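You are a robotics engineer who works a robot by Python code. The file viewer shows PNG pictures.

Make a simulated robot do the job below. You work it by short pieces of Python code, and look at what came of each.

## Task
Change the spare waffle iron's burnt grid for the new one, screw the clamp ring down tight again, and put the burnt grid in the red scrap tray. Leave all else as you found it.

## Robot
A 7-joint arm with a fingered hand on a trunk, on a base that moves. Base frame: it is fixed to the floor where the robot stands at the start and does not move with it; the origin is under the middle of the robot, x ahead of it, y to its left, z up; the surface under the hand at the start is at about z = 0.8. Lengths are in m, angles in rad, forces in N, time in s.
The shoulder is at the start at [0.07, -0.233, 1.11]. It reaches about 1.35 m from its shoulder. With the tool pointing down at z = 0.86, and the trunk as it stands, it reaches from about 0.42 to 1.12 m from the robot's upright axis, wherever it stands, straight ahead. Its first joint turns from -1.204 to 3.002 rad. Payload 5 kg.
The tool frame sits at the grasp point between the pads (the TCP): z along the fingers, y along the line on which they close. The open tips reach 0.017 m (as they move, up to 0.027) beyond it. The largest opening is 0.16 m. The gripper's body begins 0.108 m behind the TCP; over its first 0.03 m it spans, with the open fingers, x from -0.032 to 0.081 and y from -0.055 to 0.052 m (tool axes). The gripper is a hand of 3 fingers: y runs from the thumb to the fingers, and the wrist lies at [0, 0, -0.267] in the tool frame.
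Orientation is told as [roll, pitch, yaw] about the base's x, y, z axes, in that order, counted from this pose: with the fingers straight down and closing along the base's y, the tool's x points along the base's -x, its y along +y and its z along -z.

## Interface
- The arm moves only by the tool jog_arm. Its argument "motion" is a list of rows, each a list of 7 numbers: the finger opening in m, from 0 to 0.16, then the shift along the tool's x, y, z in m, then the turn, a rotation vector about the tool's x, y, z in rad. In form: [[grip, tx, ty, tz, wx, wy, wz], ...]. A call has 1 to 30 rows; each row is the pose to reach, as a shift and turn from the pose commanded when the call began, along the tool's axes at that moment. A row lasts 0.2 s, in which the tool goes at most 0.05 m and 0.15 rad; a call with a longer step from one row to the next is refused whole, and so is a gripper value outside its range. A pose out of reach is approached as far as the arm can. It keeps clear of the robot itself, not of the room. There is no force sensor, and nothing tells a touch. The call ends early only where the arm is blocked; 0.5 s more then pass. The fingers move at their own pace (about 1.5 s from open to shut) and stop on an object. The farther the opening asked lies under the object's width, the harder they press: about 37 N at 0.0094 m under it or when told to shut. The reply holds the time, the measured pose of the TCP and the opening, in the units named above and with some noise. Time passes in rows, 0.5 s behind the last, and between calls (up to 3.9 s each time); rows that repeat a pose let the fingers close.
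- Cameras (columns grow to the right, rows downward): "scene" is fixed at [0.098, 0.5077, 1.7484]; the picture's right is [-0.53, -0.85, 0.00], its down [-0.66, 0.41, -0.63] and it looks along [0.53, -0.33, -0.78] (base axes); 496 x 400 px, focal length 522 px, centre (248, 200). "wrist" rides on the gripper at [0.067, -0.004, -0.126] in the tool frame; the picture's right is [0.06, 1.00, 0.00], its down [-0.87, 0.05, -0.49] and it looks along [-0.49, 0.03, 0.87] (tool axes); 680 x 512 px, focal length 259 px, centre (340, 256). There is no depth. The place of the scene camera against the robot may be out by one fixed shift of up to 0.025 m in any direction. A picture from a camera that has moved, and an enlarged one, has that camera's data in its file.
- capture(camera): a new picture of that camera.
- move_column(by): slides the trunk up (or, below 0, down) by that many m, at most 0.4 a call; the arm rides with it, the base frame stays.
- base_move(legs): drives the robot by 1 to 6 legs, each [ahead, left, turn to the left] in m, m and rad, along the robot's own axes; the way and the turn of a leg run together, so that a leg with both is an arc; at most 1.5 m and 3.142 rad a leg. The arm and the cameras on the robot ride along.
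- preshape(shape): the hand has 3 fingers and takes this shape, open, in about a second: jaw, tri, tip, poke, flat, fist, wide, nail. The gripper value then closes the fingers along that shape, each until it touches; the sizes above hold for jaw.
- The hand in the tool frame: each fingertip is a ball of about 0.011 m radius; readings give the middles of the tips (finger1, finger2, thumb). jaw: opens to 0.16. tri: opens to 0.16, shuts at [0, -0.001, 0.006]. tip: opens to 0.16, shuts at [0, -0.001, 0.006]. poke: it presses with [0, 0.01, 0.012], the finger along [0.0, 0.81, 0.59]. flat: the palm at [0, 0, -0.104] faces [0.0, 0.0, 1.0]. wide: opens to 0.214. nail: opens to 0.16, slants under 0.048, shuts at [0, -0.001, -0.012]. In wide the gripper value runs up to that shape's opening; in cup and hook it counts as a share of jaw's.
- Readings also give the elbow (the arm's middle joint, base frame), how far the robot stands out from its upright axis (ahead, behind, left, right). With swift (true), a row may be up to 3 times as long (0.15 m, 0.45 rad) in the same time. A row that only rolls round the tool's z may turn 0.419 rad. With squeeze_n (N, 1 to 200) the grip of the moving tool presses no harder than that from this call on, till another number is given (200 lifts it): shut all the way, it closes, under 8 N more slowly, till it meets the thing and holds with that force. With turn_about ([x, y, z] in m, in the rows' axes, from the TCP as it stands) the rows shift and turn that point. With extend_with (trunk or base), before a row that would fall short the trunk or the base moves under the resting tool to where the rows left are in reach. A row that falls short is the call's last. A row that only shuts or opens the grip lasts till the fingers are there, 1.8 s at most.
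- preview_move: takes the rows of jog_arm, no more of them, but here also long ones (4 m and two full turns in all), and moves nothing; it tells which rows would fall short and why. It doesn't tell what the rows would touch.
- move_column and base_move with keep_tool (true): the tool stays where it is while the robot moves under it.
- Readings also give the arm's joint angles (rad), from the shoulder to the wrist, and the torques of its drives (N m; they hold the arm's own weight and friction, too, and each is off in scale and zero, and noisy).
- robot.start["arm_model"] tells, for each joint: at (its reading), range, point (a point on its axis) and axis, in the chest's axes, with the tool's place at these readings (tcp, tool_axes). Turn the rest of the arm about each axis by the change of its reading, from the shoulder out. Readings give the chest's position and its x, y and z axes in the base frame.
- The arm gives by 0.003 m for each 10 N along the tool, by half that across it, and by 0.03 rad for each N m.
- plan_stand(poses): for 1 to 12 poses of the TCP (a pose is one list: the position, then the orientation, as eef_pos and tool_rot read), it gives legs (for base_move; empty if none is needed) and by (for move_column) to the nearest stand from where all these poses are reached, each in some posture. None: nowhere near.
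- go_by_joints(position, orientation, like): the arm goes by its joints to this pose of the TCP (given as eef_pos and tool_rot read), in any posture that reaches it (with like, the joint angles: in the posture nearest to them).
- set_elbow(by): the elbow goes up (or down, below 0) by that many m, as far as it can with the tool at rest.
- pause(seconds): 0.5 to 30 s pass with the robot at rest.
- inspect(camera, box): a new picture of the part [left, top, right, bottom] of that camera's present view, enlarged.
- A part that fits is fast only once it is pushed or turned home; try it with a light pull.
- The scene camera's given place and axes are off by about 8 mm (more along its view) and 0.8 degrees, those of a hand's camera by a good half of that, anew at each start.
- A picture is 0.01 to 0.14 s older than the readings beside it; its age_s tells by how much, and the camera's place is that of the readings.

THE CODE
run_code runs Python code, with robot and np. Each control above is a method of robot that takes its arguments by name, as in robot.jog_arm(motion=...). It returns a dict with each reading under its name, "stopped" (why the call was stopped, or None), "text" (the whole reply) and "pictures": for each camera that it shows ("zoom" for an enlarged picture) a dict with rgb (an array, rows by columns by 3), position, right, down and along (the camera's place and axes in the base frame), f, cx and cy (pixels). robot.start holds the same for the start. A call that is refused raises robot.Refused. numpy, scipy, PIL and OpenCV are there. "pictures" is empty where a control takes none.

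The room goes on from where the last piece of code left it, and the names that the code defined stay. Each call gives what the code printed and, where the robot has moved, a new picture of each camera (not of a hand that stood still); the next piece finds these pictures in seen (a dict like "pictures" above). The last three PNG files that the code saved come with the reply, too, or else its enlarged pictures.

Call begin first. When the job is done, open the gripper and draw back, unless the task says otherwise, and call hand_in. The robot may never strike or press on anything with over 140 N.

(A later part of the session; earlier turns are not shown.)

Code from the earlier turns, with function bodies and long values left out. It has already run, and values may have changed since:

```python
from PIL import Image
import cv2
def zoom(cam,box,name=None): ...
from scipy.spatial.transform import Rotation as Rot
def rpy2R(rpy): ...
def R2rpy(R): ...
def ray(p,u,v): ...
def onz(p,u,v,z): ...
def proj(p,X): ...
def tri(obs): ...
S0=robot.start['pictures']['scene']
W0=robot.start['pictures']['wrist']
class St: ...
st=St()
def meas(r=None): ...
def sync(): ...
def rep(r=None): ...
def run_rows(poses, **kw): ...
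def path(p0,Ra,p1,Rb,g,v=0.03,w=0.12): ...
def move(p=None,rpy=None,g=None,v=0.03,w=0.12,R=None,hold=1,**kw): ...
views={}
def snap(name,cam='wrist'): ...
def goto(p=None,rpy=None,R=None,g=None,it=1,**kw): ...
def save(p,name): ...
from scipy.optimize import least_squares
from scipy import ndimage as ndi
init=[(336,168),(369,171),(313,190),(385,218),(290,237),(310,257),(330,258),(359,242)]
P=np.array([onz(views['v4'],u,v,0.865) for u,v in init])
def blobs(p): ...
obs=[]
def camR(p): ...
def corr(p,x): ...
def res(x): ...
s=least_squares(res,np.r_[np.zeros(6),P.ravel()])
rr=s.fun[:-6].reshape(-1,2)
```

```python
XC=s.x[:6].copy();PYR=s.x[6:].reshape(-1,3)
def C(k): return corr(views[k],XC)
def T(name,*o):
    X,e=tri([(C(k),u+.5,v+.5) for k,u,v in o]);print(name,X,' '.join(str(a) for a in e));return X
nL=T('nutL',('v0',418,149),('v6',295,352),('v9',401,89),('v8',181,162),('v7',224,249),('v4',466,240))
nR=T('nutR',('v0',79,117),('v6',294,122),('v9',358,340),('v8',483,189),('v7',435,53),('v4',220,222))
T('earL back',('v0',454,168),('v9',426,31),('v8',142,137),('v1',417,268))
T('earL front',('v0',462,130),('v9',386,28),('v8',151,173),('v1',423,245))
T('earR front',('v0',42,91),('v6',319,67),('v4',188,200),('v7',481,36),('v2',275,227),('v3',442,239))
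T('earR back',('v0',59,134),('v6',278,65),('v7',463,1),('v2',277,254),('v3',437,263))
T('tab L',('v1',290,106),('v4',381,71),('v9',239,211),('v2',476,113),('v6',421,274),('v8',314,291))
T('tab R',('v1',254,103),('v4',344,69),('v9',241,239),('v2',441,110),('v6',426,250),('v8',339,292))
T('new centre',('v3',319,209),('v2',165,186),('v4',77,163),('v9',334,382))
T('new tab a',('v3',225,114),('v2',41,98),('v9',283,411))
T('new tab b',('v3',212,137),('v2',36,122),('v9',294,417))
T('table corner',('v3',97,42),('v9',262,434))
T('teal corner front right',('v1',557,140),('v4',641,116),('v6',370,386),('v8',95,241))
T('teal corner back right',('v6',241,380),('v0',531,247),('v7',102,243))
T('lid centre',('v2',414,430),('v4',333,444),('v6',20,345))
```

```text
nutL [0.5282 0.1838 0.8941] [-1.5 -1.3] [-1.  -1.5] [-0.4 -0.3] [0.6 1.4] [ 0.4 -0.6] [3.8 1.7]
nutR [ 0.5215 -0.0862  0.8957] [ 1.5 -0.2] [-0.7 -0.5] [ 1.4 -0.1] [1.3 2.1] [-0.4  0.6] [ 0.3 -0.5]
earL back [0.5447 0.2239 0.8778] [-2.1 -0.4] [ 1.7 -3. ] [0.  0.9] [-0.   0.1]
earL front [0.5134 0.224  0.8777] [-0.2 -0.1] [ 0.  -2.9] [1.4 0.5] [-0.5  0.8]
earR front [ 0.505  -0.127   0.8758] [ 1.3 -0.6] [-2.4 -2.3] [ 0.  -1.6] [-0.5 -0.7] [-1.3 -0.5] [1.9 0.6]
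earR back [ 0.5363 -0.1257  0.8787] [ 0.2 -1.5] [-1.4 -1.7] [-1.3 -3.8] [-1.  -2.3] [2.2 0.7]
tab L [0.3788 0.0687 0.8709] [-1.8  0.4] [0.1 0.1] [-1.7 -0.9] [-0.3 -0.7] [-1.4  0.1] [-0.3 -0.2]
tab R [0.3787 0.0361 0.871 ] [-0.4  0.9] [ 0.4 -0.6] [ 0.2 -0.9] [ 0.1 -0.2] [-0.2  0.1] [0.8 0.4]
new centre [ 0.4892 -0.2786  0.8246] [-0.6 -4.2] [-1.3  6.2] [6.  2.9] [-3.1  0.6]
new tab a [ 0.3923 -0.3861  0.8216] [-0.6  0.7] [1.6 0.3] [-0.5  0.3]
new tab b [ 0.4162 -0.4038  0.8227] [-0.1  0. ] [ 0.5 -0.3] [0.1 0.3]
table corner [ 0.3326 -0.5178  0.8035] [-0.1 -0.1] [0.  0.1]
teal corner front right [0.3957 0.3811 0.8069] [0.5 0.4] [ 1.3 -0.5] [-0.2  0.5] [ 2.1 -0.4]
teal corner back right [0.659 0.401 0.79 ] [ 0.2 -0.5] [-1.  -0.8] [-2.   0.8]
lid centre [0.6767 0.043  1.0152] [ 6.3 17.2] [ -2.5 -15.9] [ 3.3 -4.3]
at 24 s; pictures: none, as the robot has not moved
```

```python
man={'nutL':[('v0',418,149),('v6',295,352),('v9',401,89),('v8',181,162),('v7',224,249)],
'nutR':[('v0',79,117),('v6',294,122),('v9',358,340),('v8',483,189),('v7',435,53),('v4',220,222)],
'eLb':[('v0',454,168),('v9',426,31),('v8',142,137),('v1',417,268)],
'eLf':[('v0',462,130),('v9',386,28),('v8',151,173),('v1',423,245)],
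'eRf':[('v0',42,91),('v6',319,67),('v4',188,200),('v7',481,36),('v2',275,227),('v3',442,239)],
'eRb':[('v0',59,134),('v6',278,65),('v2',277,254),('v3',437,263)],
'tabL':[('v1',290,106),('v4',381,71),('v9',239,211),('v2',476,113),('v6',421,274),('v8',314,291)],
'tabR':[('v1',254,103),('v4',344,69),('v9',241,239),('v2',441,110),('v6',426,250),('v8',339,292)],
'nta':[('v3',225,114),('v2',41,98),('v9',283,411)],'ntb':[('v3',212,137),('v2',36,122),('v9',294,417)],
'tc':[('v3',97,42),('v9',262,434)],
'teal':[('v1',557,140),('v4',641,116),('v6',370,386),('v8',95,241)]}
names=list(man)
obs2=[(k,i,uv,1/0.4) for k,i,uv in obs]+[(k,8+j,np.array([u+.5,v+.5]),1/0.8) for j,n in enumerate(names) for k,u,v in man[n]]
X0=np.vstack([PYR]+[tri([(C(k),u,v) for k,u,v in man[n]])[0] for n in names])
vk=sorted(set(o[0] for o in obs2))
def projd(p,X,df,k1):
    d=(X-p['position'])@camR(p);xy=d[:2]/d[2];xy=xy*(1+df)*(1+k1*(xy@xy))
    return np.array([p['cx'],p['cy']])+p['f']*xy
def res2(x,mode):
    df,k1=x[6]*mode[0],x[7]*mode[1];dv=x[8:8+6*len(vk)].reshape(-1,6);X=x[8+6*len(vk):].reshape(-1,3)
    cv={k:corr(views[k],x[:6]+dv[i]) for i,k in enumerate(vk)}
    return np.concatenate([(projd(cv[k],X[i],df,k1)-uv)*w for k,i,uv,w in obs2]+[x[:3]/0.005,x[3:6]/0.008,x[6:8]/0.05,(dv[:,:3]/0.0004).ravel(),(dv[:,3:]/0.001).ravel()])
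for mode in [(0,0),(1,0),(0,1),(1,1)]:
    s=least_squares(res2,np.r_[XC,0,0,np.zeros(6*len(vk)),X0.ravel()],args=(mode,),loss='soft_l1')
    print(mode,s.cost,s.x[:8])
    X=s.x[8+6*len(vk):].reshape(-1,3)
    if mode[1]:
        print(X[:8].mean(0))
        for n,a in zip(names,X[8:]): print(n,a)
print(s.x[8:8+6*len(vk)].reshape(-1,6))
```

```text
(0, 0) 46.40643283508004 [-0.001  -0.0004 -0.0051  0.0014 -0.0083 -0.0016  0.     -0.    ]
(1, 0) 45.91368256443596 [-0.001  -0.     -0.0035  0.0029 -0.0083 -0.0013 -0.0061 -0.    ]
(0, 1) 46.38622032254068 [-0.001  -0.0003 -0.0051  0.0016 -0.0083 -0.0016  0.      0.0004]
[0.5157 0.036  0.8826]
nutL [0.5284 0.1849 0.8934]
nutR [ 0.5216 -0.087   0.8947]
eLb [0.5444 0.224  0.8771]
eLf [0.5132 0.224  0.8779]
eRf [ 0.505 -0.127  0.875]
eRb [ 0.5371 -0.126   0.8772]
tabL [0.3782 0.0688 0.8703]
tabR [0.3781 0.0359 0.8701]
nta [ 0.3919 -0.3842  0.823 ]
ntb [ 0.4163 -0.4026  0.8228]
tc [ 0.3337 -0.5145  0.8051]
teal [0.3951 0.3813 0.8076]
(1, 1) 45.895106381477746 [-0.0011 -0.0001 -0.0033  0.0028 -0.0082 -0.0013 -0.0066 -0.0005]
[0.5157 0.036  0.8824]
nutL [0.5284 0.1849 0.8934]
nutR [ 0.5216 -0.0869  0.8947]
eLb [0.5445 0.224  0.877 ]
eLf [0.5132 0.2241 0.8778]
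eRf [ 0.5049 -0.127   0.8752]
eRb [ 0.537  -0.126   0.8773]
tabL [0.3782 0.0688 0.8701]
tabR [0.3781 0.0359 0.8699]
nta [ 0.3915 -0.384   0.8237]
ntb [ 0.4159 -0.4024  0.8236]
tc [ 0.3333 -0.5139  0.8063]
teal [0.3947 0.3827 0.8068]
[[-0.0001 -0.0001  0.0003  0.     -0.0001  0.0001]
 [-0.0002  0.0002  0.0002 -0.0002 -0.0002 -0.0001]
 [-0.0007 -0.0002 -0.      0.0002 -0.0005 -0.0001]
 [ 0.0001  0.0002 -0.0001 -0.0003  0.0004 -0.0001]
 [ 0.0002 -0.0002  0.      0.0003 -0.      0.0001]
 [ 0.0004  0.0001 -0.0001 -0.0002  0.0005  0.0001]
 [-0.0004 -0.0009 -0.      0.0008 -0.0004  0.    ]
 [-0.      0.0003  0.0003 -0.0006 -0.     -0.0001]
 [ 0.0003  0.0009 -0.     -0.0004  0.0003  0.0002]
 [ 0.0001 -0.0003 -0.0009  0.0007  0.0001  0.    ]]
at 24 s; pictures: none, as the robot has not moved
```

```python
s=least_squares(res2,np.r_[XC,0,0,np.zeros(6*len(vk)),X0.ravel()],args=((0,0),),loss='soft_l1');XC=s.x[:6].copy()
def ortho(p,z,cx,cy,half,res=0.0005,grid=0.01,halfy=None,name=None):
    # image: up=+x, left=+y
    hy=halfy or half
    n=int(2*half/res);m=int(2*hy/res)
    xs=cx+half-(np.arange(n)+.5)*res;ys=cy+hy-(np.arange(m)+.5)*res
    Xg=np.stack(list(np.meshgrid(xs,ys,indexing='ij'))+[np.full((n,m),z)],-1)
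    uv=proj(p,Xg).astype(np.float32)-0.5
    im=cv2.remap(p['rgb'],uv[...,0],uv[...,1],cv2.INTER_CUBIC)
    if grid:
        ov=im.copy()
        for x in np.arange(np.ceil((cx-half)/grid),(cx+half)/grid)*grid:
            r=int(round((cx+half-x)/res-.5));cv2.line(ov,(0,r),(m,r),(0,255,255),1);cv2.putText(im,'%.3f'%x,(0,r-2),0,0.35,(255,0,0),1);cv2.putText(ov,'%.3f'%x,(0,r-2),0,0.35,(255,0,0),1)
        for y in np.arange(np.ceil((cy-hy)/grid),(cy+hy)/grid)*grid:
            c=int(round((cy+hy-y)/res-.5));cv2.line(ov,(c,0),(c,n),(0,255,255),1);cv2.putText(im,'%.3f'%y,(c+1,10),0,0.35,(255,0,0),1);cv2.putText(ov,'%.3f'%y,(c+1,10),0,0.35,(255,0,0),1)
        im=cv2.addWeighted(im,0.7,ov,0.3,0)
    if name: Image.fromarray(im).save(name)
    return im
ortho(C('v4'),0.877,0.515,0.05,0.15,res=0.0004,grid=0.02,halfy=0.2,name='a.png')
ortho(C('z3a'),0.823,0.48,-0.30,0.13,res=0.0003,grid=0.02,name='b.png');
ortho(C('v6'),0.825,0.52,0.42,0.17,res=0.0005,grid=0.02,halfy=0.12,name='c.png');
```

```text
at 24 s; pictures: a.png, b.png, c.png
```

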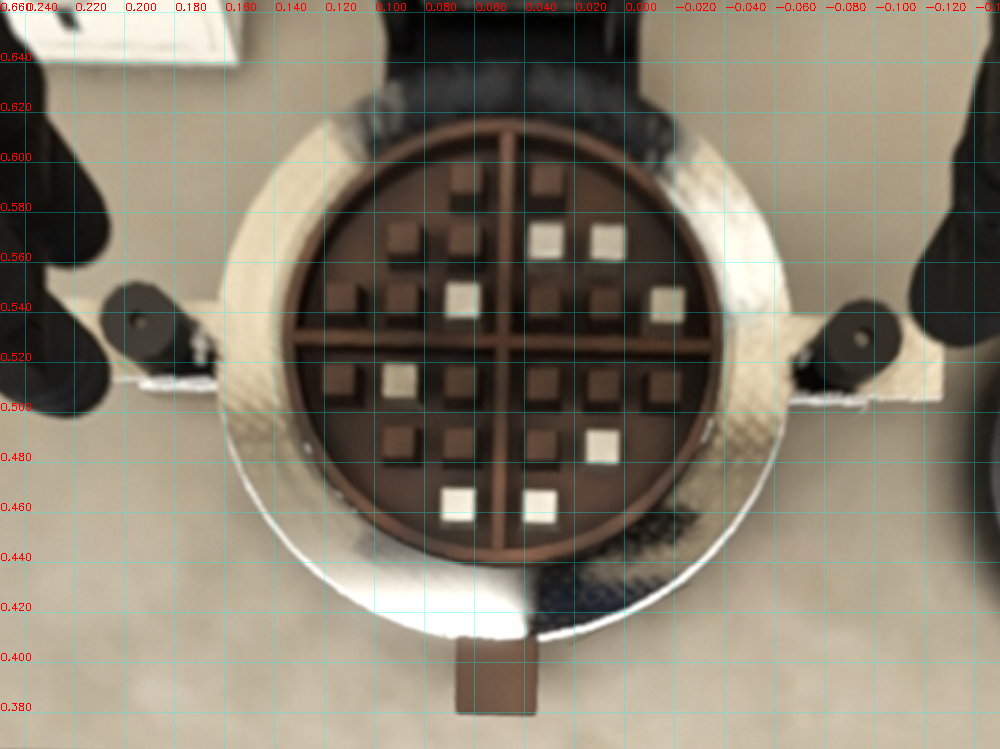

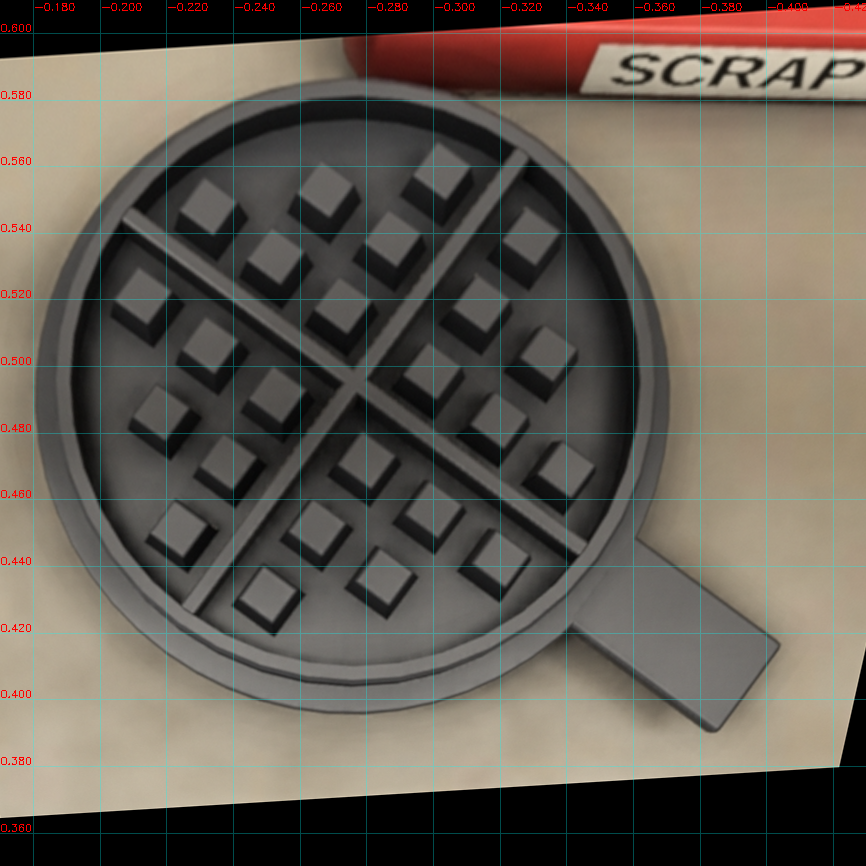

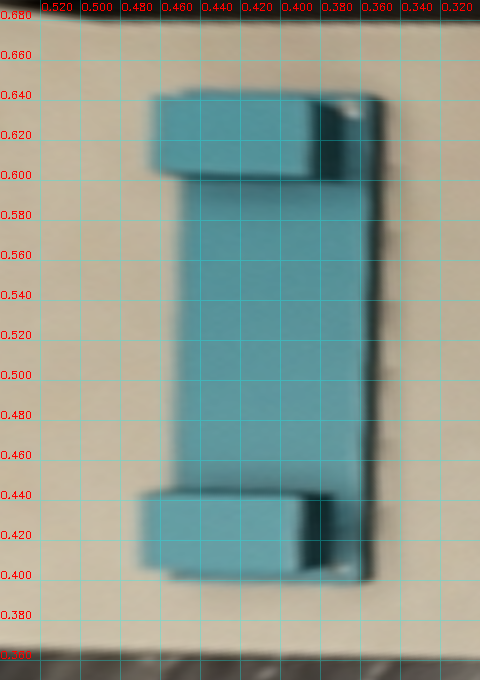

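```python
def yawto(y1,p=None,g=None,w=0.4,v=0.03,tilt=None,hold=1,**kw):
    # pure turn about vertical with unwrapped yaw kept in st.yaw
    p=st.p.copy() if p is None else np.array(p,float);g=st.g if g is None else g
    if np.linalg.norm(p-st.p)>1e-6: w=min(w,0.14)
    n=int(max(1,np.ceil(abs(y1-st.yaw)/w),np.ceil(np.linalg.norm(p-st.p)/v)))
    ps=[(g,st.p+(p-st.p)*k/n,Rot.from_euler('z',(y1-st.yaw)*k/n).as_matrix()@st.R) for k in range(1,n+1)]
    ps+=[ps[-1]]*hold
    st.yaw=y1
    return run_rows(ps,**kw)
st.yaw=1.5*np.pi
yawto(np.pi*1.0+1.0,[0.48,0.27,1.02]);rep()
def grip(g,n=1,**kw):
    return run_rows([(g,st.p.copy(),st.R.copy())]*n,**kw)
ims=[];ims2=[]
for sh in ['jaw','tri','tip','nail']:
    r=robot.preshape(shape=sh);st.last=r;st.g=0.16
    for g in [0.10,0.06,0.045,0.03,0.015,0.0]:
        r=grip(g);print(sh,g,r['opening'],r['fingertips'])
        if g==0.03:
            ims.append(zoom('wrist',[240,150,440,350])['rgb'])
            uv=proj(S0,st.p+[0,0,0.05]);ims2.append(zoom('scene',[int(uv[0]-60),int(uv[1]-55),int(uv[0]+60),int(uv[1]+55)])['rgb'])
Image.fromarray(np.vstack([np.hstack(ims[:2]),np.hstack(ims[2:])])).save('a.png')
Image.fromarray(np.vstack([np.hstack(ims2[:2]),np.hstack(ims2[2:])])).save('b.png')
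```

```text
t 25.4 pos [0.4789 0.2702 1.0201] rot [-0.002 -0.006 -2.143] open 0.1601 stop None | cmd [0.48 0.27 1.02] [ 0.      0.     -2.1416]
   q [ 2.55  -0.11  -1.922  1.92  -0.742  0.75  -1.958] tq [ 33.08  17.73   9.62 -11.93   0.4   -0.33  -0.63]
jaw 0.1 0.0985 [[0.0152, 0.06, 0.0069], [-0.0156, 0.0596, 0.0064], [0.0, -0.0617, 0.0047]]
jaw 0.06 0.0538 [[0.0148, 0.0367, 0.0062], [-0.014, 0.0375, 0.0063], [0.0, -0.0371, 0.004]]
jaw 0.045 0.0434 [[0.015, 0.033, 0.0075], [-0.0149, 0.0332, 0.0067], [-0.0003, -0.034, 0.005]]
jaw 0.03 0.0303 [[0.0155, 0.0236, 0.0062], [-0.0142, 0.0238, 0.0056], [-0.0001, -0.026, 0.0044]]
jaw 0.015 0.0144 [[0.0146, 0.0175, 0.0055], [-0.014, 0.0167, 0.0062], [-0.0006, -0.0189, 0.0049]]
jaw 0.0 0.0 [[0.0147, 0.0047, 0.005], [-0.0147, 0.0052, 0.0049], [0.0001, -0.004, 0.0036]]
tri 0.1 0.0969 [[0.015, 0.058, 0.0069], [-0.015, 0.0578, 0.0064], [-0.0002, -0.062, 0.0051]]
tri 0.06 0.06 [[0.0147, 0.0402, 0.0063], [-0.0146, 0.0405, 0.0065], [0.0005, -0.0417, 0.0043]]
tri 0.045 0.0422 [[0.015, 0.032, 0.0066], [-0.0156, 0.0313, 0.0053], [-0.0002, -0.0332, 0.0051]]
tri 0.03 0.0282 [[0.0155, 0.0227, 0.0062], [-0.0152, 0.0231, 0.0059], [0.0, -0.0229, 0.0039]]
tri 0.015 0.013 [[0.0144, 0.0147, 0.0047], [-0.0148, 0.0138, 0.0051], [0.0002, -0.0139, 0.0029]]
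tri 0.0 0.0 [[0.0154, 0.0054, 0.0049], [-0.0154, 0.0055, 0.0044], [0.0, -0.0043, 0.0036]]
tip 0.1 0.0968 [[0.0147, 0.0573, 0.0069], [-0.0145, 0.0578, 0.0067], [-0.0004, -0.0607, 0.0052]]
tip 0.06 0.0604 [[0.0143, 0.0393, 0.006], [-0.015, 0.0403, 0.006], [0.0003, -0.0425, 0.0048]]
tip 0.045 0.0428 [[0.0146, 0.0317, 0.0059], [-0.0154, 0.0308, 0.0056], [-0.0003, -0.0307, 0.0037]]
tip 0.03 0.0288 [[0.0152, 0.0217, 0.0054], [-0.0145, 0.0216, 0.005], [-0.0003, -0.0237, 0.0034]]
tip 0.015 0.0147 [[0.0153, 0.0161, 0.0061], [-0.0152, 0.0159, 0.0059], [0.0003, -0.0178, 0.0039]]
tip 0.0 0.0003 [[0.0155, 0.0038, 0.0048], [-0.0139, 0.0036, 0.0051], [-0.0004, -0.0039, 0.0017]]
nail 0.1 0.0984 [[0.0151, 0.0607, 0.0069], [-0.0148, 0.0603, 0.0069], [0.0007, -0.062, 0.0054]]
nail 0.06 0.0607 [[0.0154, 0.0379, -0.0018], [-0.0146, 0.0393, -0.0022], [0.0002, -0.0399, -0.004]]
nail 0.045 0.0419 [[0.0151, 0.0317, -0.012], [-0.0153, 0.0316, -0.0122], [-0.0002, -0.0341, -0.0132]]
nail 0.03 0.0288 [[0.0151, 0.0248, -0.0121], [-0.0148, 0.0247, -0.0114], [-0.0001, -0.027, -0.0122]]
nail 0.015 0.014 [[0.0152, 0.0171, -0.0119], [-0.015, 0.0174, -0.0118], [-0.0006, -0.0191, -0.0133]]
nail 0.0 0.0 [[0.0148, 0.002, -0.0134], [-0.0142, 0.0032, -0.0143], [0.0003, -0.0052, -0.0163]]
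at 61 s; pictures: scene, wrist, a.png, b.png
```

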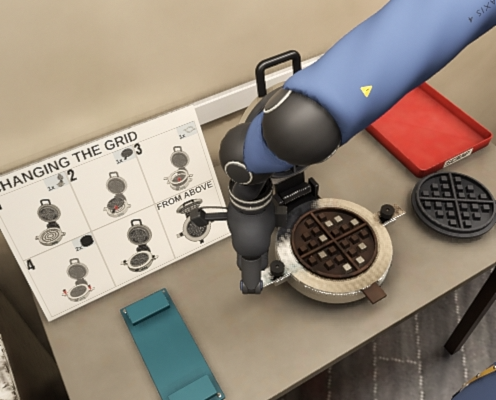

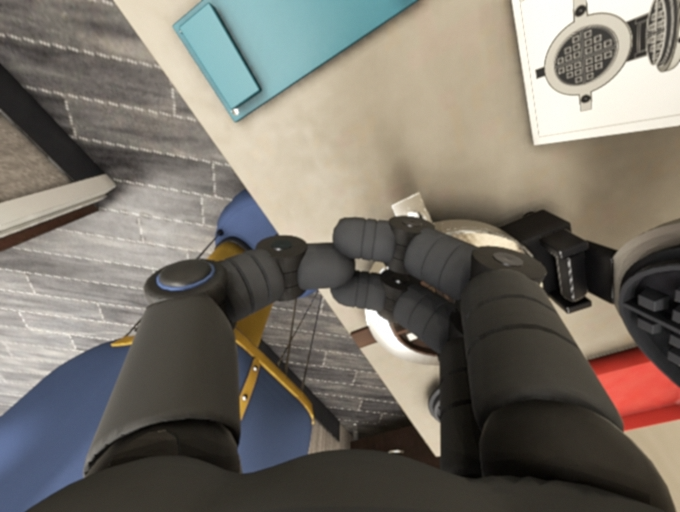

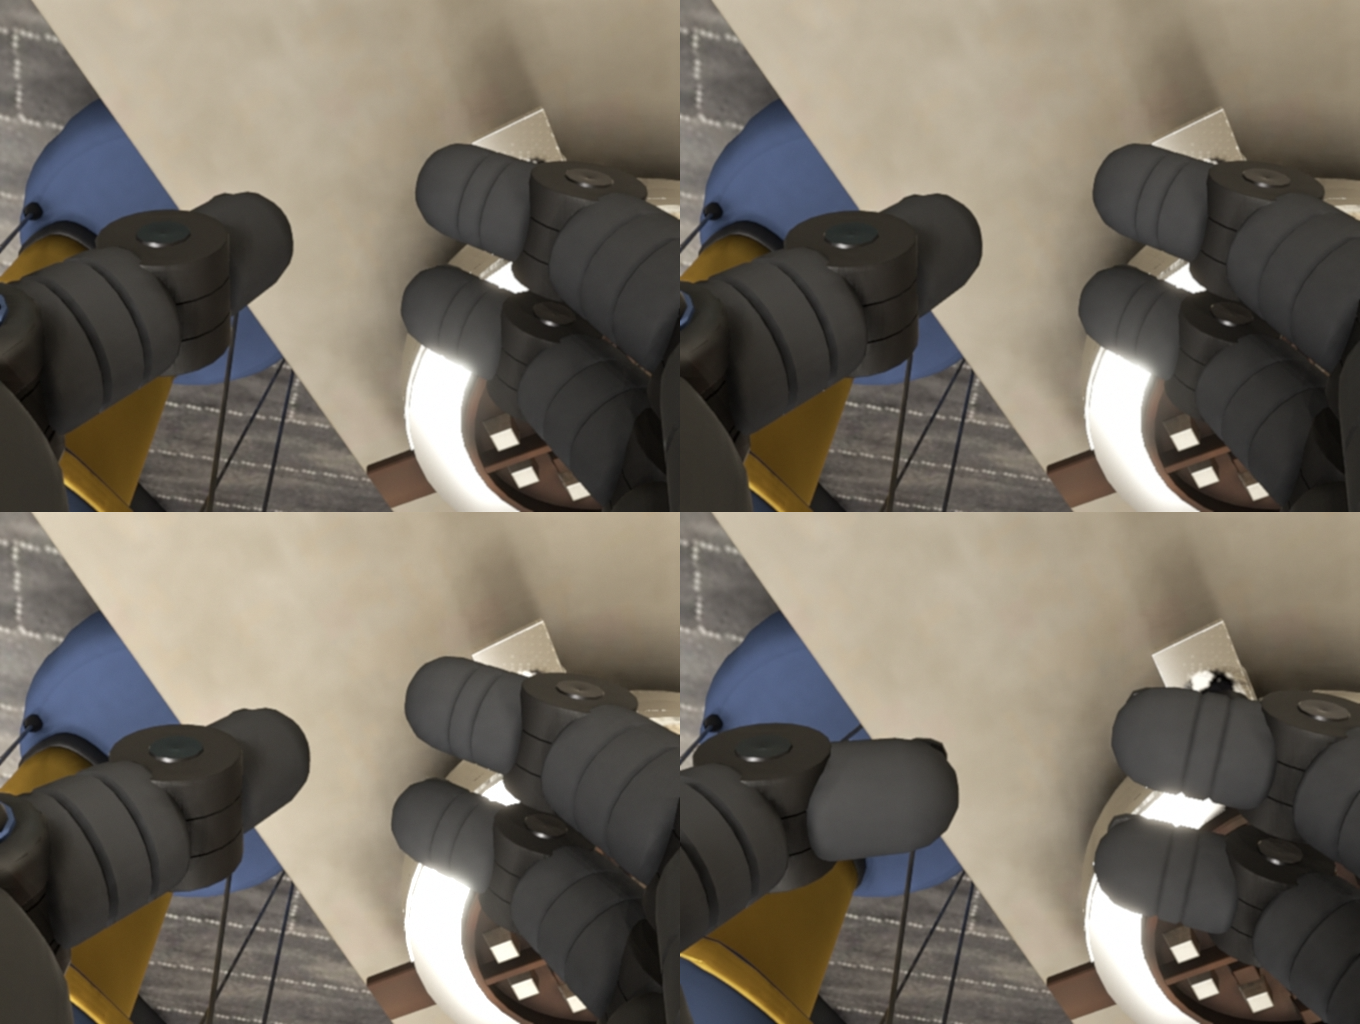

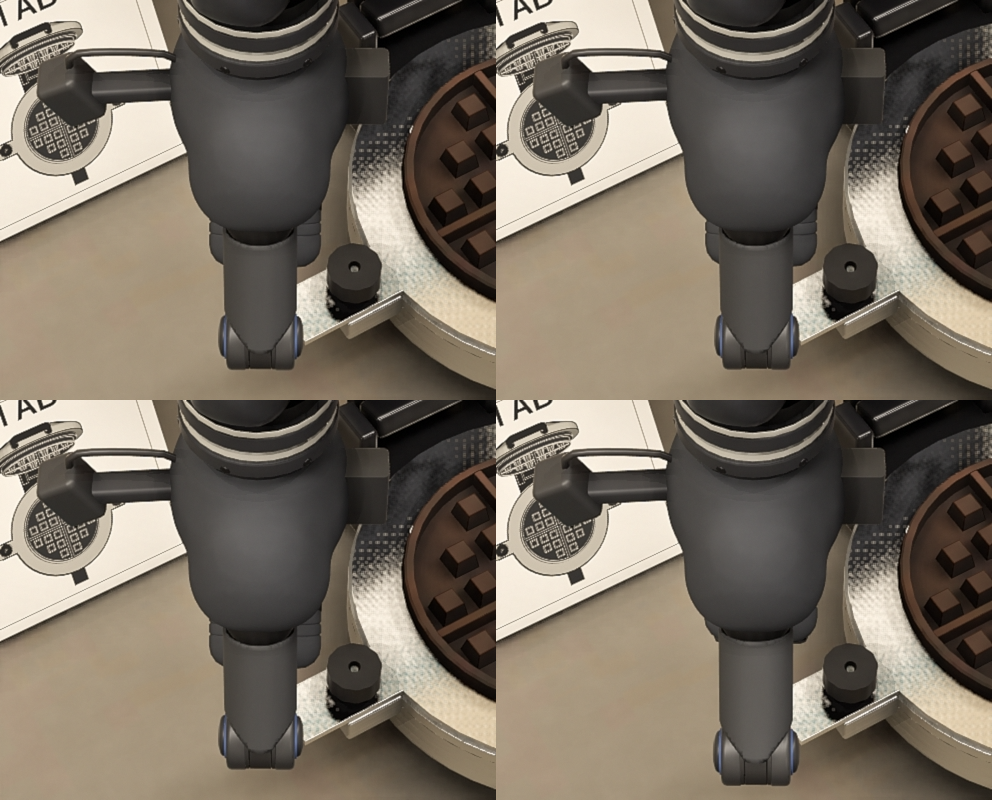

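```python
st.last=robot.preshape(shape='jaw');st.g=0.16
grip(0.07)
# mean camera pose in the tool
cp=np.mean([v['eef'][1].T@(v['position']-v['eef'][0]) for k,v in views.items() if k[0]=='v'],0)
cR=Rot.from_matrix([v['eef'][1].T@camR(v) for k,v in views.items() if k[0]=='v']).mean().as_matrix()
print(cp,cR)
def campose(p):
    R=camR(p)@cR.T;U,_,Vt=np.linalg.svd(R);R=U@Vt
    return np.array(p['position'])-R@cp,R
def zat(name,X,half=57,cam='wrist'):
    p=robot.capture(camera=cam)['pictures'][cam]
    uv=proj(corr(p,XC) if cam=='wrist' else p,X)
    W,H=(680,512) if cam=='wrist' else (496,400)
    hy=half*H/W
    u=min(max(uv[0],half),W-half);v=min(max(uv[1],hy),H-hy)
    z=dict(zoom(cam,[int(round(u-half)),int(round(v-hy)),int(round(u+half)),int(round(v+hy))]));z['eef']=meas();z['cmd']=(st.p.copy(),st.R.copy())
    views[name]=z;return z
def mosaic(ims,name,cols=2):
    ims=[i['rgb'] if isinstance(i,dict) else i for i in ims]
    while len(ims)%cols: ims.append(np.zeros_like(ims[0]))
    Image.fromarray(np.vstack([np.hstack(ims[i:i+cols]) for i in range(0,len(ims),cols)])).save(name)
NL=np.array([0.5284,0.1849,0.894]);NR=np.array([0.5216,-0.087,0.894])
yawto(1.5*np.pi,[NL[0],NL[1],0.96]);move([NL[0],NL[1],0.925],v=0.015)
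zs=[]
for i,y in enumerate([1.5*np.pi,np.pi,0.5*np.pi,0]):
    yawto(y,hold=3);z=zat('nl%d'%i,NL);zs.append(z);rep();print('   cam-derived',campose(z)[0],R2rpy(campose(z)[1]),proj(C('nl%d'%i),NL))
mosaic(zs,'a.png')
```

```text
[ 0.0666 -0.0043 -0.1265] [[ 0.0626 -0.8691 -0.4907]
 [ 0.998   0.0546  0.0306]
 [ 0.0002 -0.4916  0.8708]]
t 69.5 pos [0.5279 0.1849 0.9244] rot [-0.007 -0.002 -1.571] open 0.0694 stop None | cmd [0.5284 0.1849 0.925 ] [ 0.      0.     -1.5708]
   q [ 2.496 -0.065 -2.131  2.04  -0.613  0.579 -2.585] tq [37.41 14.08  8.22 -9.16  0.31 -0.19 -0.64]
   cam-derived [0.5282 0.1856 0.925 ] [-0.005   0.0013 -1.5729] [337.0058 258.0862]
t 71.0 pos [0.5274 0.1851 0.9259] rot [-0.003 -0.005  3.138] open 0.0695 stop None | cmd [0.5284 0.1849 0.925 ] [0.     0.     3.1416]
   q [ 2.365  0.    -1.991  2.032 -0.841  0.538 -1.075] tq [39.67 11.23 11.48 -8.13  0.34 -0.15 -0.62]
   cam-derived [0.5283 0.1854 0.9265] [-0.0012 -0.0036  3.1365] [338.3301 257.0701]
t 72.5 pos [0.5279 0.1852 0.9258] rot [ 0.004 -0.006  1.567] open 0.0695 stop None | cmd [0.5284 0.1849 0.925 ] [0.     0.     1.5708]
   q [ 2.236  0.045 -1.859  2.019 -1.038  0.489  0.443] tq [43.58  8.73 13.65 -7.    0.37 -0.08 -0.59]
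   cam-derived [0.5283 0.1833 0.9252] [ 0.0056 -0.0049  1.5686] [342.5603 256.9828]
t 74.2 pos [0.5289 0.1833 0.925 ] rot [ 0.001 -0.001 -0.004] open 0.0695 stop None | cmd [0.5284 0.1849 0.925 ] [-0.  0. -0.]
   q [ 2.126  0.065 -1.744  2.007 -1.206  0.44   1.979] tq [45.45  7.08 15.17 -5.92  0.33 -0.27 -0.72]
   cam-derived [0.5283 0.1847 0.9257] [ 0.0005  0.0007 -0.003 ] [341.5735 256.74  ]
at 74 s; pictures: scene, wrist, a.png
```

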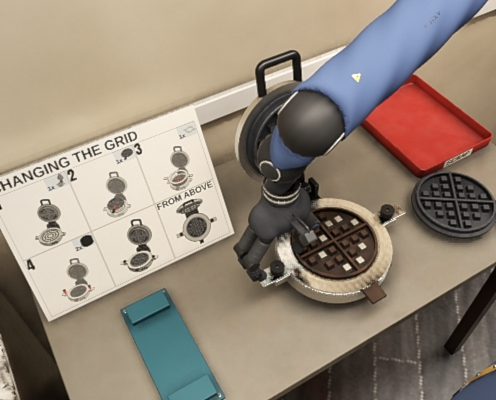

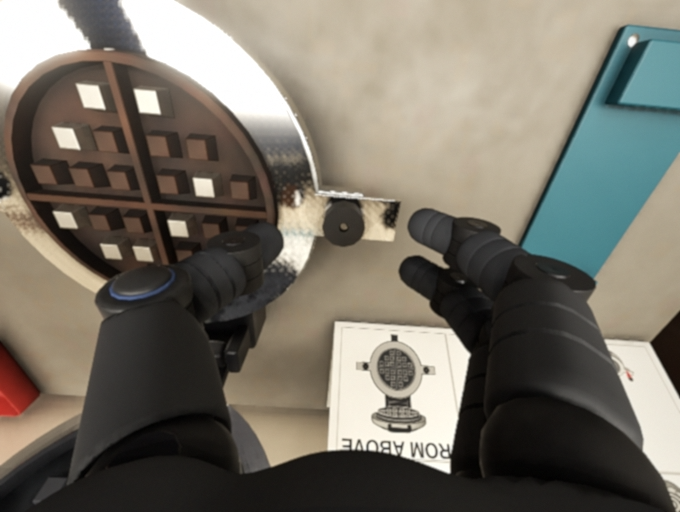

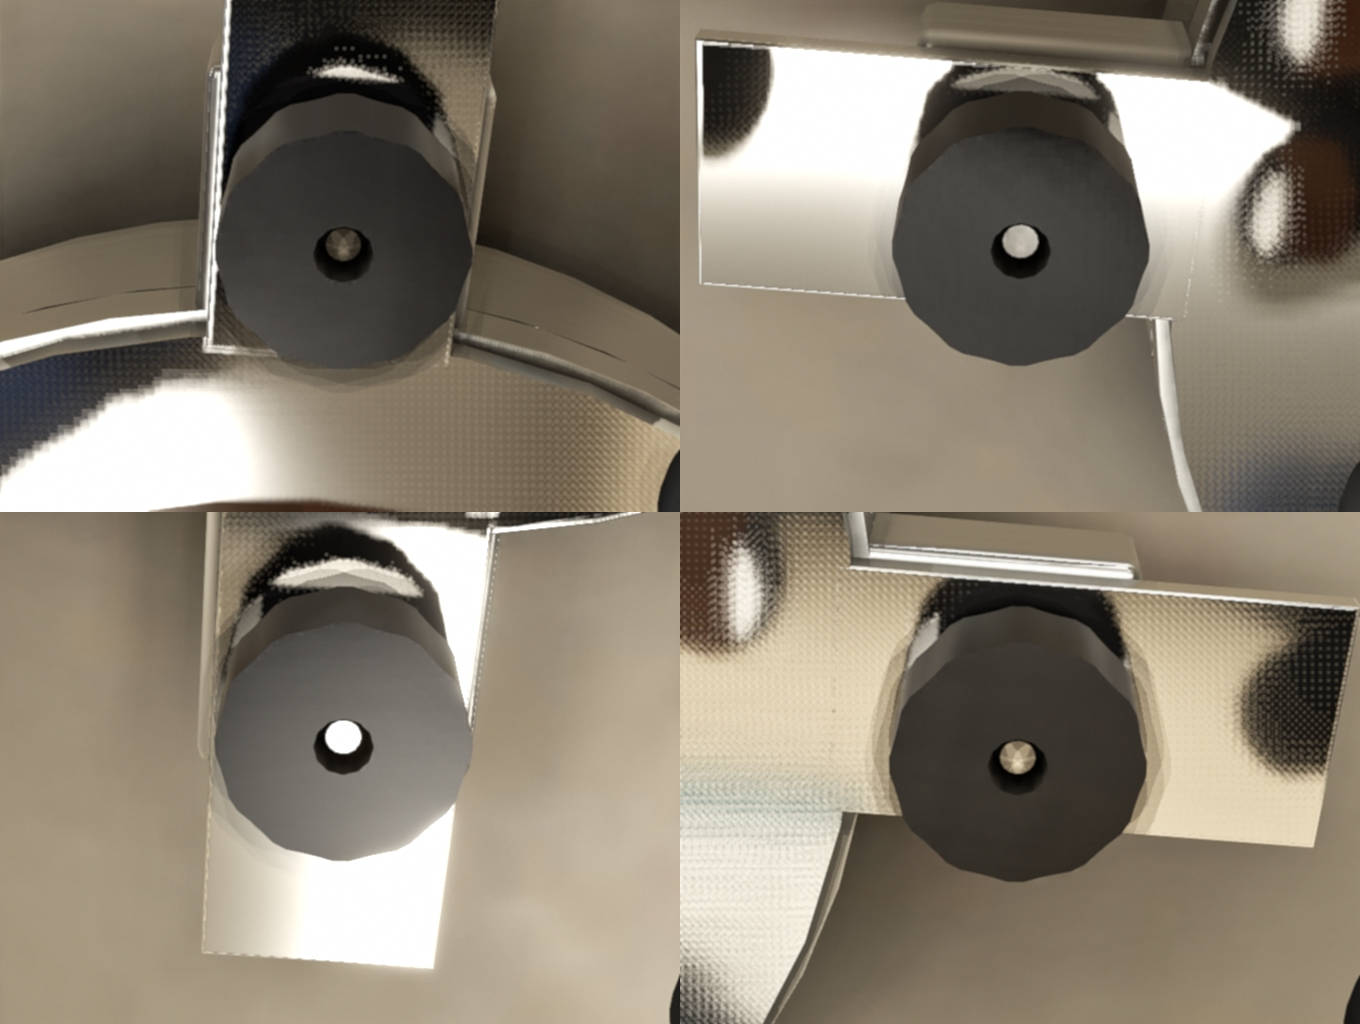

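```python
def raw(z,u,v): return np.array([340+(u-z['cx'])*259.1/z['f'],256+(v-z['cy'])*259.1/z['f']])
def withpose(z,p,R):
    q=dict(z);q['position']=p+R@cp;q['right'],q['down'],q['along']=(R@cR).T;return corr(q,XC)
for k,(u,v) in zip(['nl0','nl1','nl2','nl3'],[(343.5,254),(341,250),(343.5,234),(338,254)]):
    z=views[k];print(raw(z,u,v),'cam',onz(C(k),u,v,0.894),'eef',onz(withpose(z,*z['eef']),u,v,0.894),'cmd',onz(withpose(z,*z['cmd']),u,v,0.894))
```

```text
[345.5935 228.6706] cam [0.5291 0.1854 0.894 ] eef [0.5288 0.1849 0.894 ] cmd [0.5295 0.1847 0.894 ]
[345.1736 225.983 ] cam [0.5293 0.1846 0.894 ] eef [0.5286 0.1845 0.894 ] cmd [0.5302 0.1842 0.894 ]
[343.5946 226.3022] cam [0.5285 0.1821 0.894 ] eef [0.5281 0.1843 0.894 ] cmd [0.5288 0.1834 0.894 ]
[343.6618 227.6628] cam [0.5281 0.1845 0.894 ] eef [0.5285 0.1831 0.894 ] cmd [0.5279 0.1847 0.894 ]
at 74 s; pictures: none, as the robot has not moved
```

```python
def avgview(k):
    z=views[k];p1,R1=campose(z);p2,R2=z['eef'];p3,R3=z['cmd']
    return withpose(z,(p1+p2+p3)/3,Rot.from_matrix([R1,R2,R3]).mean().as_matrix())
def TA(name,*o):
    X,e=tri([(avgview(k),u,v) for k,u,v in o]);print(name,X,' '.join(str(a) for a in e));return X
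TA('nut top',('nl0',343.5,254),('nl1',341,250),('nl2',343.5,234),('nl3',338,254))
TA('stud top',('nl0',343,243),('nl1',341,241),('nl2',343.5,224),('nl3',338,245))
TA('ear end back',('nl1',17,41),('nl2',203,440),('nl3',633,335))
TA('ear end front',('nl1',21,283),('nl2',434,456),('nl3',677,94))
TA('ear root front',('nl0',206,351),('nl1',505,318),('nl2',493,19),('nl3',171,55))
TA('lug top corner front',('nl0',213,68),('nl3',458,62))
```

```text
nut top [0.5288 0.1842 0.8923] [-3.7  0.5] [ 1.6 -1.1] [-3.5  1.6] [ 0.7 -0.9]
stud top [0.5288 0.1842 0.8894] [-3.4  1.5] [ 1.2 -1.6] [-3.5  2. ] [ 0.8 -1.7]
ear end back [0.5454 0.2238 0.874 ] [1.8 0.1] [-2.7  2.9] [-0.9 -3. ]
ear end front [0.5134 0.2245 0.8732] [2.2 0.7] [-2.2  0.7] [ 1.6 -1.7]
ear root front [0.5125 0.1625 0.875 ] [-2.2 -4. ] [-5.4  4.6] [-3.6 -4.1] [-6.1  4. ]
lug top corner front [0.5124 0.198  0.8692] [0.6 0.5] [ 0.5 -0.6]
at 74 s; pictures: none, as the robot has not moved
```

```python
NL=np.array([0.5288,0.1842,0.8928])
CO=np.array([0,0.0015,0])
def Ryaw(y): return rpy2R([0,0,y])
def tcp_for(c,y,z): 
    p=np.array([c[0],c[1],z])-Ryaw(y)@CO;return p
def tips(r=None): return np.array((r or st.last)['fingertips'])
def circ(t):
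    a,b,c=t[:,:2];A=2*np.array([b-a,c-a]);x=np.linalg.solve(A,[b@b-a@a,c@c-a@a]);return x,np.linalg.norm(a-x)
def rept():
    rep();t=tips();print('   tips',t.tolist(),'circ',circ(t))
yawto(-0.7,g=0.05);
move(tcp_for(NL,-0.7,0.894),v=0.008,hold=2);rept()
z1=zat('g0',NL,half=80)
grip(0.0,squeeze_n=5);grip(0.0,3);rept()
z2=zat('g1',NL,half=80)
mosaic([z1,z2],'a.png');zs=zat('gs',NL+[0,0,0],half=42,cam='scene');save(zs,'b.png')
```

```text
t 76.7 pos [0.5284 0.1821 0.8944] rot [ 0.001  0.005 -0.698] open 0.0495 stop None | cmd [0.5278 0.1831 0.894 ] [ 0.   0.  -0.7]
   q [ 2.089  0.059 -1.77   2.021 -1.189  0.389  2.684] tq [44.73  6.68 15.18 -5.56  0.33 -0.31 -0.64]
   tips [[0.0148, 0.0348, 0.0061], [-0.0156, 0.0358, 0.0061], [0.0002, -0.0367, 0.005]] circ (array([-0.0015,  0.0009]), np.float64(0.037634114714126206))
t 79.9 pos [0.5285 0.1822 0.8944] rot [ 0.001  0.005 -0.698] open 0.0192 stop None | cmd [0.5278 0.1831 0.894 ] [ 0.   0.  -0.7]
   q [ 2.089  0.059 -1.77   2.021 -1.189  0.389  2.684] tq [45.15  6.45 15.23 -5.6   0.17 -0.21 -0.59]
   tips [[0.0148, 0.0178, 0.006], [-0.0156, 0.0179, 0.0052], [0.0004, -0.0233, 0.0053]] circ (array([-0.0005,  0.0001]), np.float64(0.023389167568777947))
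at 80 s; pictures: scene, wrist, a.png, b.png
```

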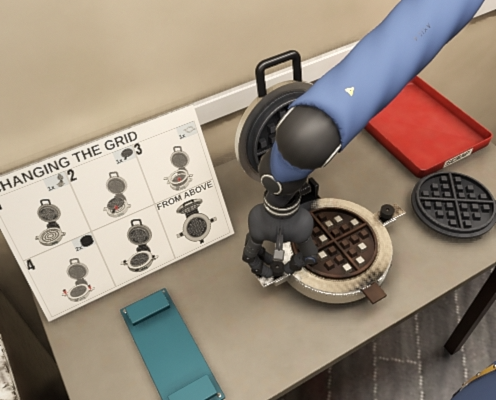

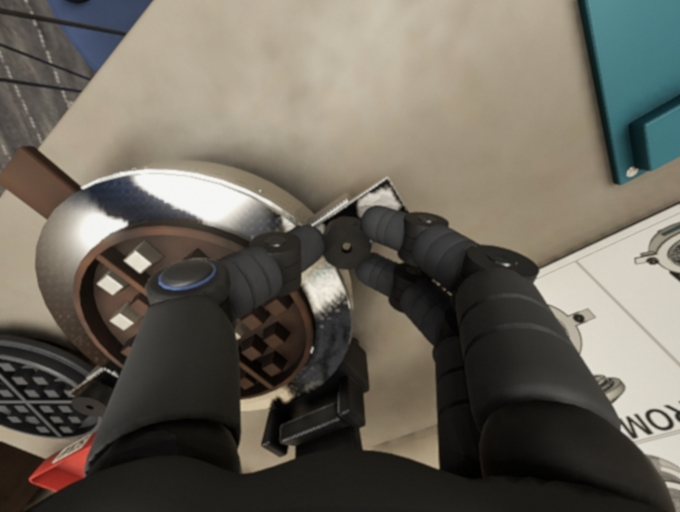

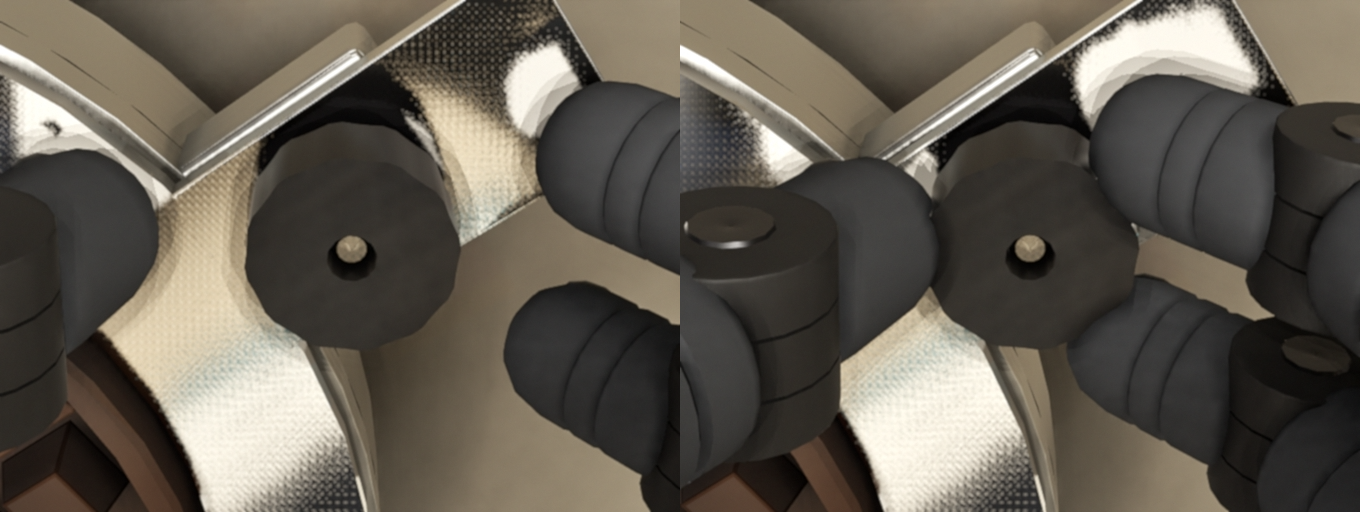

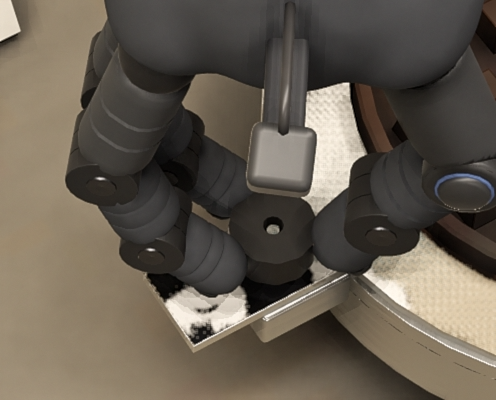

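```python
def turn(c,y1,z1=None,w=0.3,hold=0,g=None,**kw):
    z0=st.p[2];z1=z0 if z1 is None else z1;g=st.g if g is None else g
    n=int(max(1,np.ceil(abs(y1-st.yaw)/w)))
    ps=[]
    for k in range(1,n+1):
        y=st.yaw+(y1-st.yaw)*k/n
        ps.append((g,tcp_for(c,y,z0+(z1-z0)*k/n),Ryaw(y)))
    ps+=[ps[-1]]*hold;st.yaw=y1
    return run_rows(ps,**kw)
def short():
    r=st.last;t=tips();print('yaw %.2f'%st.yaw,'meas %.3f'%r['tool_rot'][2],'dp',(np.array(r['eef_pos'])-st.p)*1000,'open',r['opening'],'tq',r['joint torques'],'circ',circ(t)[0]*1000,'tipz',t[:,2]*1000,r['stopped'])
CO=np.array([0,0.001,0])
grip(0.0,2,squeeze_n=25);short()
for i in range(6):
    turn(NL,st.yaw+0.05);short()
z1=zat('g2',NL,half=80)
for i in range(3):
    turn(NL,st.yaw+0.14,w=0.14);short()
z2=zat('g3',NL,half=80);mosaic([z1,z2],'a.png')
```

```text
yaw -0.70 meas -0.698 dp [-0.4337  0.2473 -0.2   ] open 0.0185 tq [45.49, 7.05, 15.77, -6.14, 0.27, -0.34, -0.64] circ [0.8267 1.2287] tipz [4.9 4.4 4.1] None
yaw -0.65 meas -0.658 dp [-0.7948 -0.0039 -0.2   ] open 0.0185 tq [45.73, 5.14, 16.72, -6.76, 1.39, -0.37, -0.58] circ [-0.0001  0.8912] tipz [5.6 4.4 4.1] None
yaw -0.60 meas -0.607 dp [-0.7354 -0.1747 -0.2   ] open 0.0185 tq [45.41, 6.23, 15.5, -5.57, 0.62, -0.14, -0.45] circ [0.7152 1.1832] tipz [4.5 4.4 4.1] None
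yaw -0.55 meas -0.556 dp [-0.6773  0.0525 -0.3   ] open 0.0183 tq [44.63, 6.91, 16.53, -7.0, 1.27, -0.35, -0.47] circ [-0.2535  0.7877] tipz [5.1 4.4 4.1] None
yaw -0.50 meas -0.508 dp [-0.5206  0.0776 -0.2   ] open 0.0183 tq [45.51, 7.45, 15.65, -7.62, 0.65, -1.05, -0.54] circ [-0.2535  0.7877] tipz [5.1 4.4 4.1] None
yaw -0.45 meas -0.455 dp [-0.565   0.1004 -0.2   ] open 0.0183 tq [45.73, 6.49, 16.03, -6.44, 1.16, -0.62, -0.56] circ [-0.2535  0.7877] tipz [5.1 4.4 4.1] None
yaw -0.40 meas -0.408 dp [-0.6106  0.1211 -0.2   ] open 0.0183 tq [44.48, 5.36, 17.13, -7.06, 1.44, -0.58, -0.62] circ [-0.2535  0.7877] tipz [5.1 4.4 4.1] None
yaw -0.26 meas -0.262 dp [-0.6429 -0.0336 -0.3   ] open 0.0182 tq [43.49, 6.84, 14.96, -5.68, 0.57, 0.16, -0.72] circ [-0.2535  0.7877] tipz [5.1 4.4 4.1] None
yaw -0.12 meas -0.124 dp [0.6197 0.7928 0.1   ] open 0.0182 tq [43.93, 6.59, 15.03, -4.56, 0.85, 0.48, -0.6] circ [-0.2535  0.7877] tipz [5.1 4.4 4.1] None
yaw 0.02 meas 0.015 dp [0.58   0.7998 0.2   ] open 0.0182 tq [44.38, 6.03, 15.87, -4.02, 1.02, 0.67, -0.54] circ [-0.2535  0.7877] tipz [5.1 4.4 4.1] None
at 85 s; pictures: scene, wrist, a.png
```

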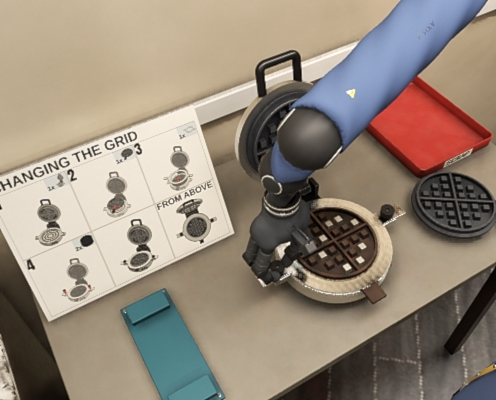

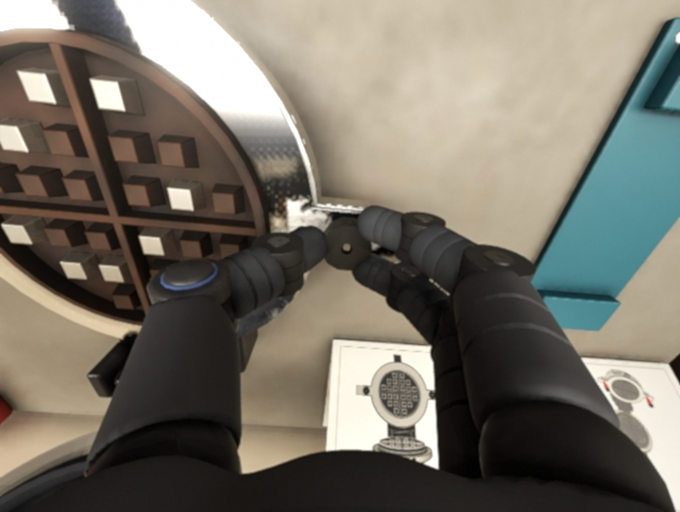

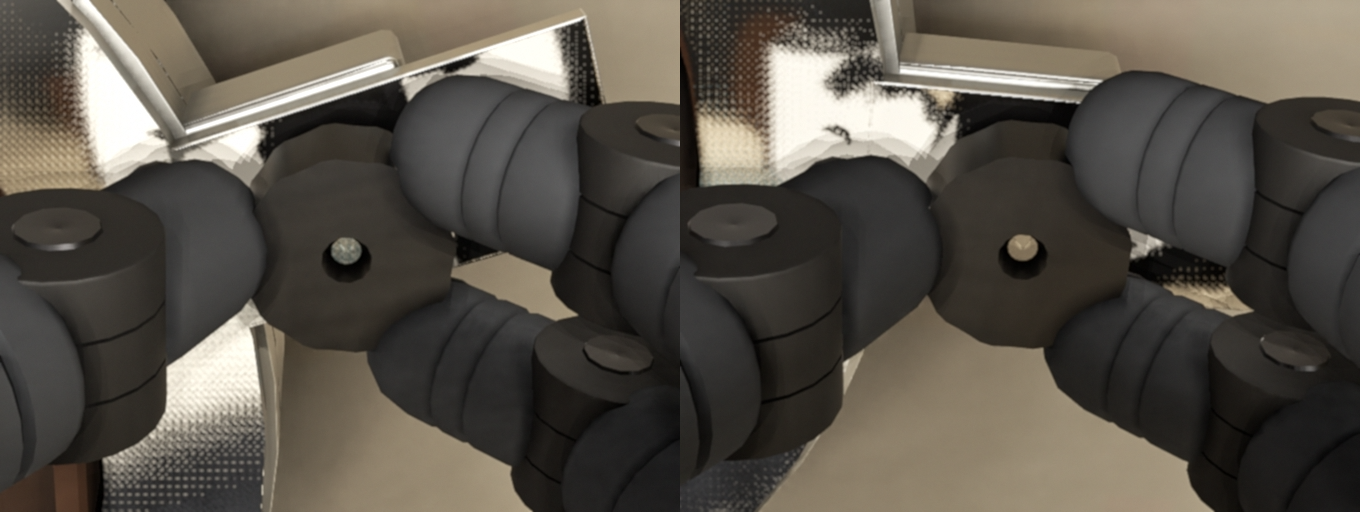

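```python
grip(0.0,1,squeeze_n=15)
zs=[]
for i in range(6):
    turn(NL,st.yaw+0.8,z1=st.p[2]+0.0002,w=0.2,hold=1);short()
    if i in(0,2,4,5): zs.append(zat('g%d'%(4+i),NL,half=57))
mosaic(zs,'a.png');print(st.last['text'])
save(zat('gs',NL+[0,0,0],half=42,cam='scene'),'b.png')
```

```text
yaw 0.82 meas 0.819 dp [-0.1311 -0.4178  0.7   ] open 0.0174 tq [43.45, 8.21, 14.12, -5.24, 0.58, 0.63, -0.55] circ [0.5193 0.9956] tipz [5.8 6.  4.1] None
yaw 1.62 meas 1.621 dp [-0.0988 -0.2492  1.8   ] open 0.0168 tq [42.43, 9.4, 11.91, -5.48, -0.25, 0.42, -0.61] circ [0.5193 0.9956] tipz [5.8 6.  4.1] None
yaw 2.42 meas 2.420 dp [-0.2606  1.0492  0.5   ] open 0.0168 tq [40.13, 10.97, 10.82, -7.8, -0.23, -0.02, -0.65] circ [0.5193 0.9956] tipz [5.8 6.  4.1] None
yaw 3.22 meas -3.065 dp [-0.1217 -0.1969  0.2   ] open 0.017 tq [38.34, 13.67, 9.3, -8.22, 0.1, -0.17, -0.56] circ [-0.4    -0.1079] tipz [6.2 6.  4.1] None
yaw 4.02 meas -2.262 dp [-0.8303  0.6616  0.6   ] open 0.017 tq [38.66, 14.97, 7.17, -8.87, -0.27, -0.36, -0.6] circ [-0.4    -0.3953] tipz [6.2 6.  5.6] None
yaw 4.82 meas -1.465 dp [0.5942 0.2074 1.7   ] open 0.0169 tq [36.12, 15.19, 6.06, -8.12, 0.07, 0.04, -0.47] circ [-0.4    -0.4548] tipz [6.2 6.  4.3] None
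time: 92.8
eef_pos: [0.5284, 0.1843, 0.8969]
tool_rot: [0.0, 0.002, -1.465]
opening: 0.0169
shape: jaw
fingertips: [[0.0146, 0.0153, 0.0062], [-0.0154, 0.0153, 0.006], [0.0002, -0.0222, 0.0043]]
joint angles: [2.534, -0.133, -2.227, 2.058, -0.468, 0.539, -2.648]
joint torques: [36.12, 15.19, 6.06, -8.12, 0.07, 0.04, -0.47]
elbow: [0.4042, -0.1275, 1.5514]
joints allow a turn about the tool's z of: [5.76, -0.349]
trunk travel left (down, up): [-0.5, 0.44]
robot x, y, heading: [0.0001, -0.0005, 0.001]
stands out: [0.598, 0.28, 0.28, 0.312]
chest position: [0.0034, -0.0015, 1.1098]
chest axes: [[1.0, 0.0, -0.0036], [0.0, 1.0, 0.0008], [0.0036, -0.0008, 1.0]]
at 93 s; pictures: scene, wrist, a.png, b.png
```

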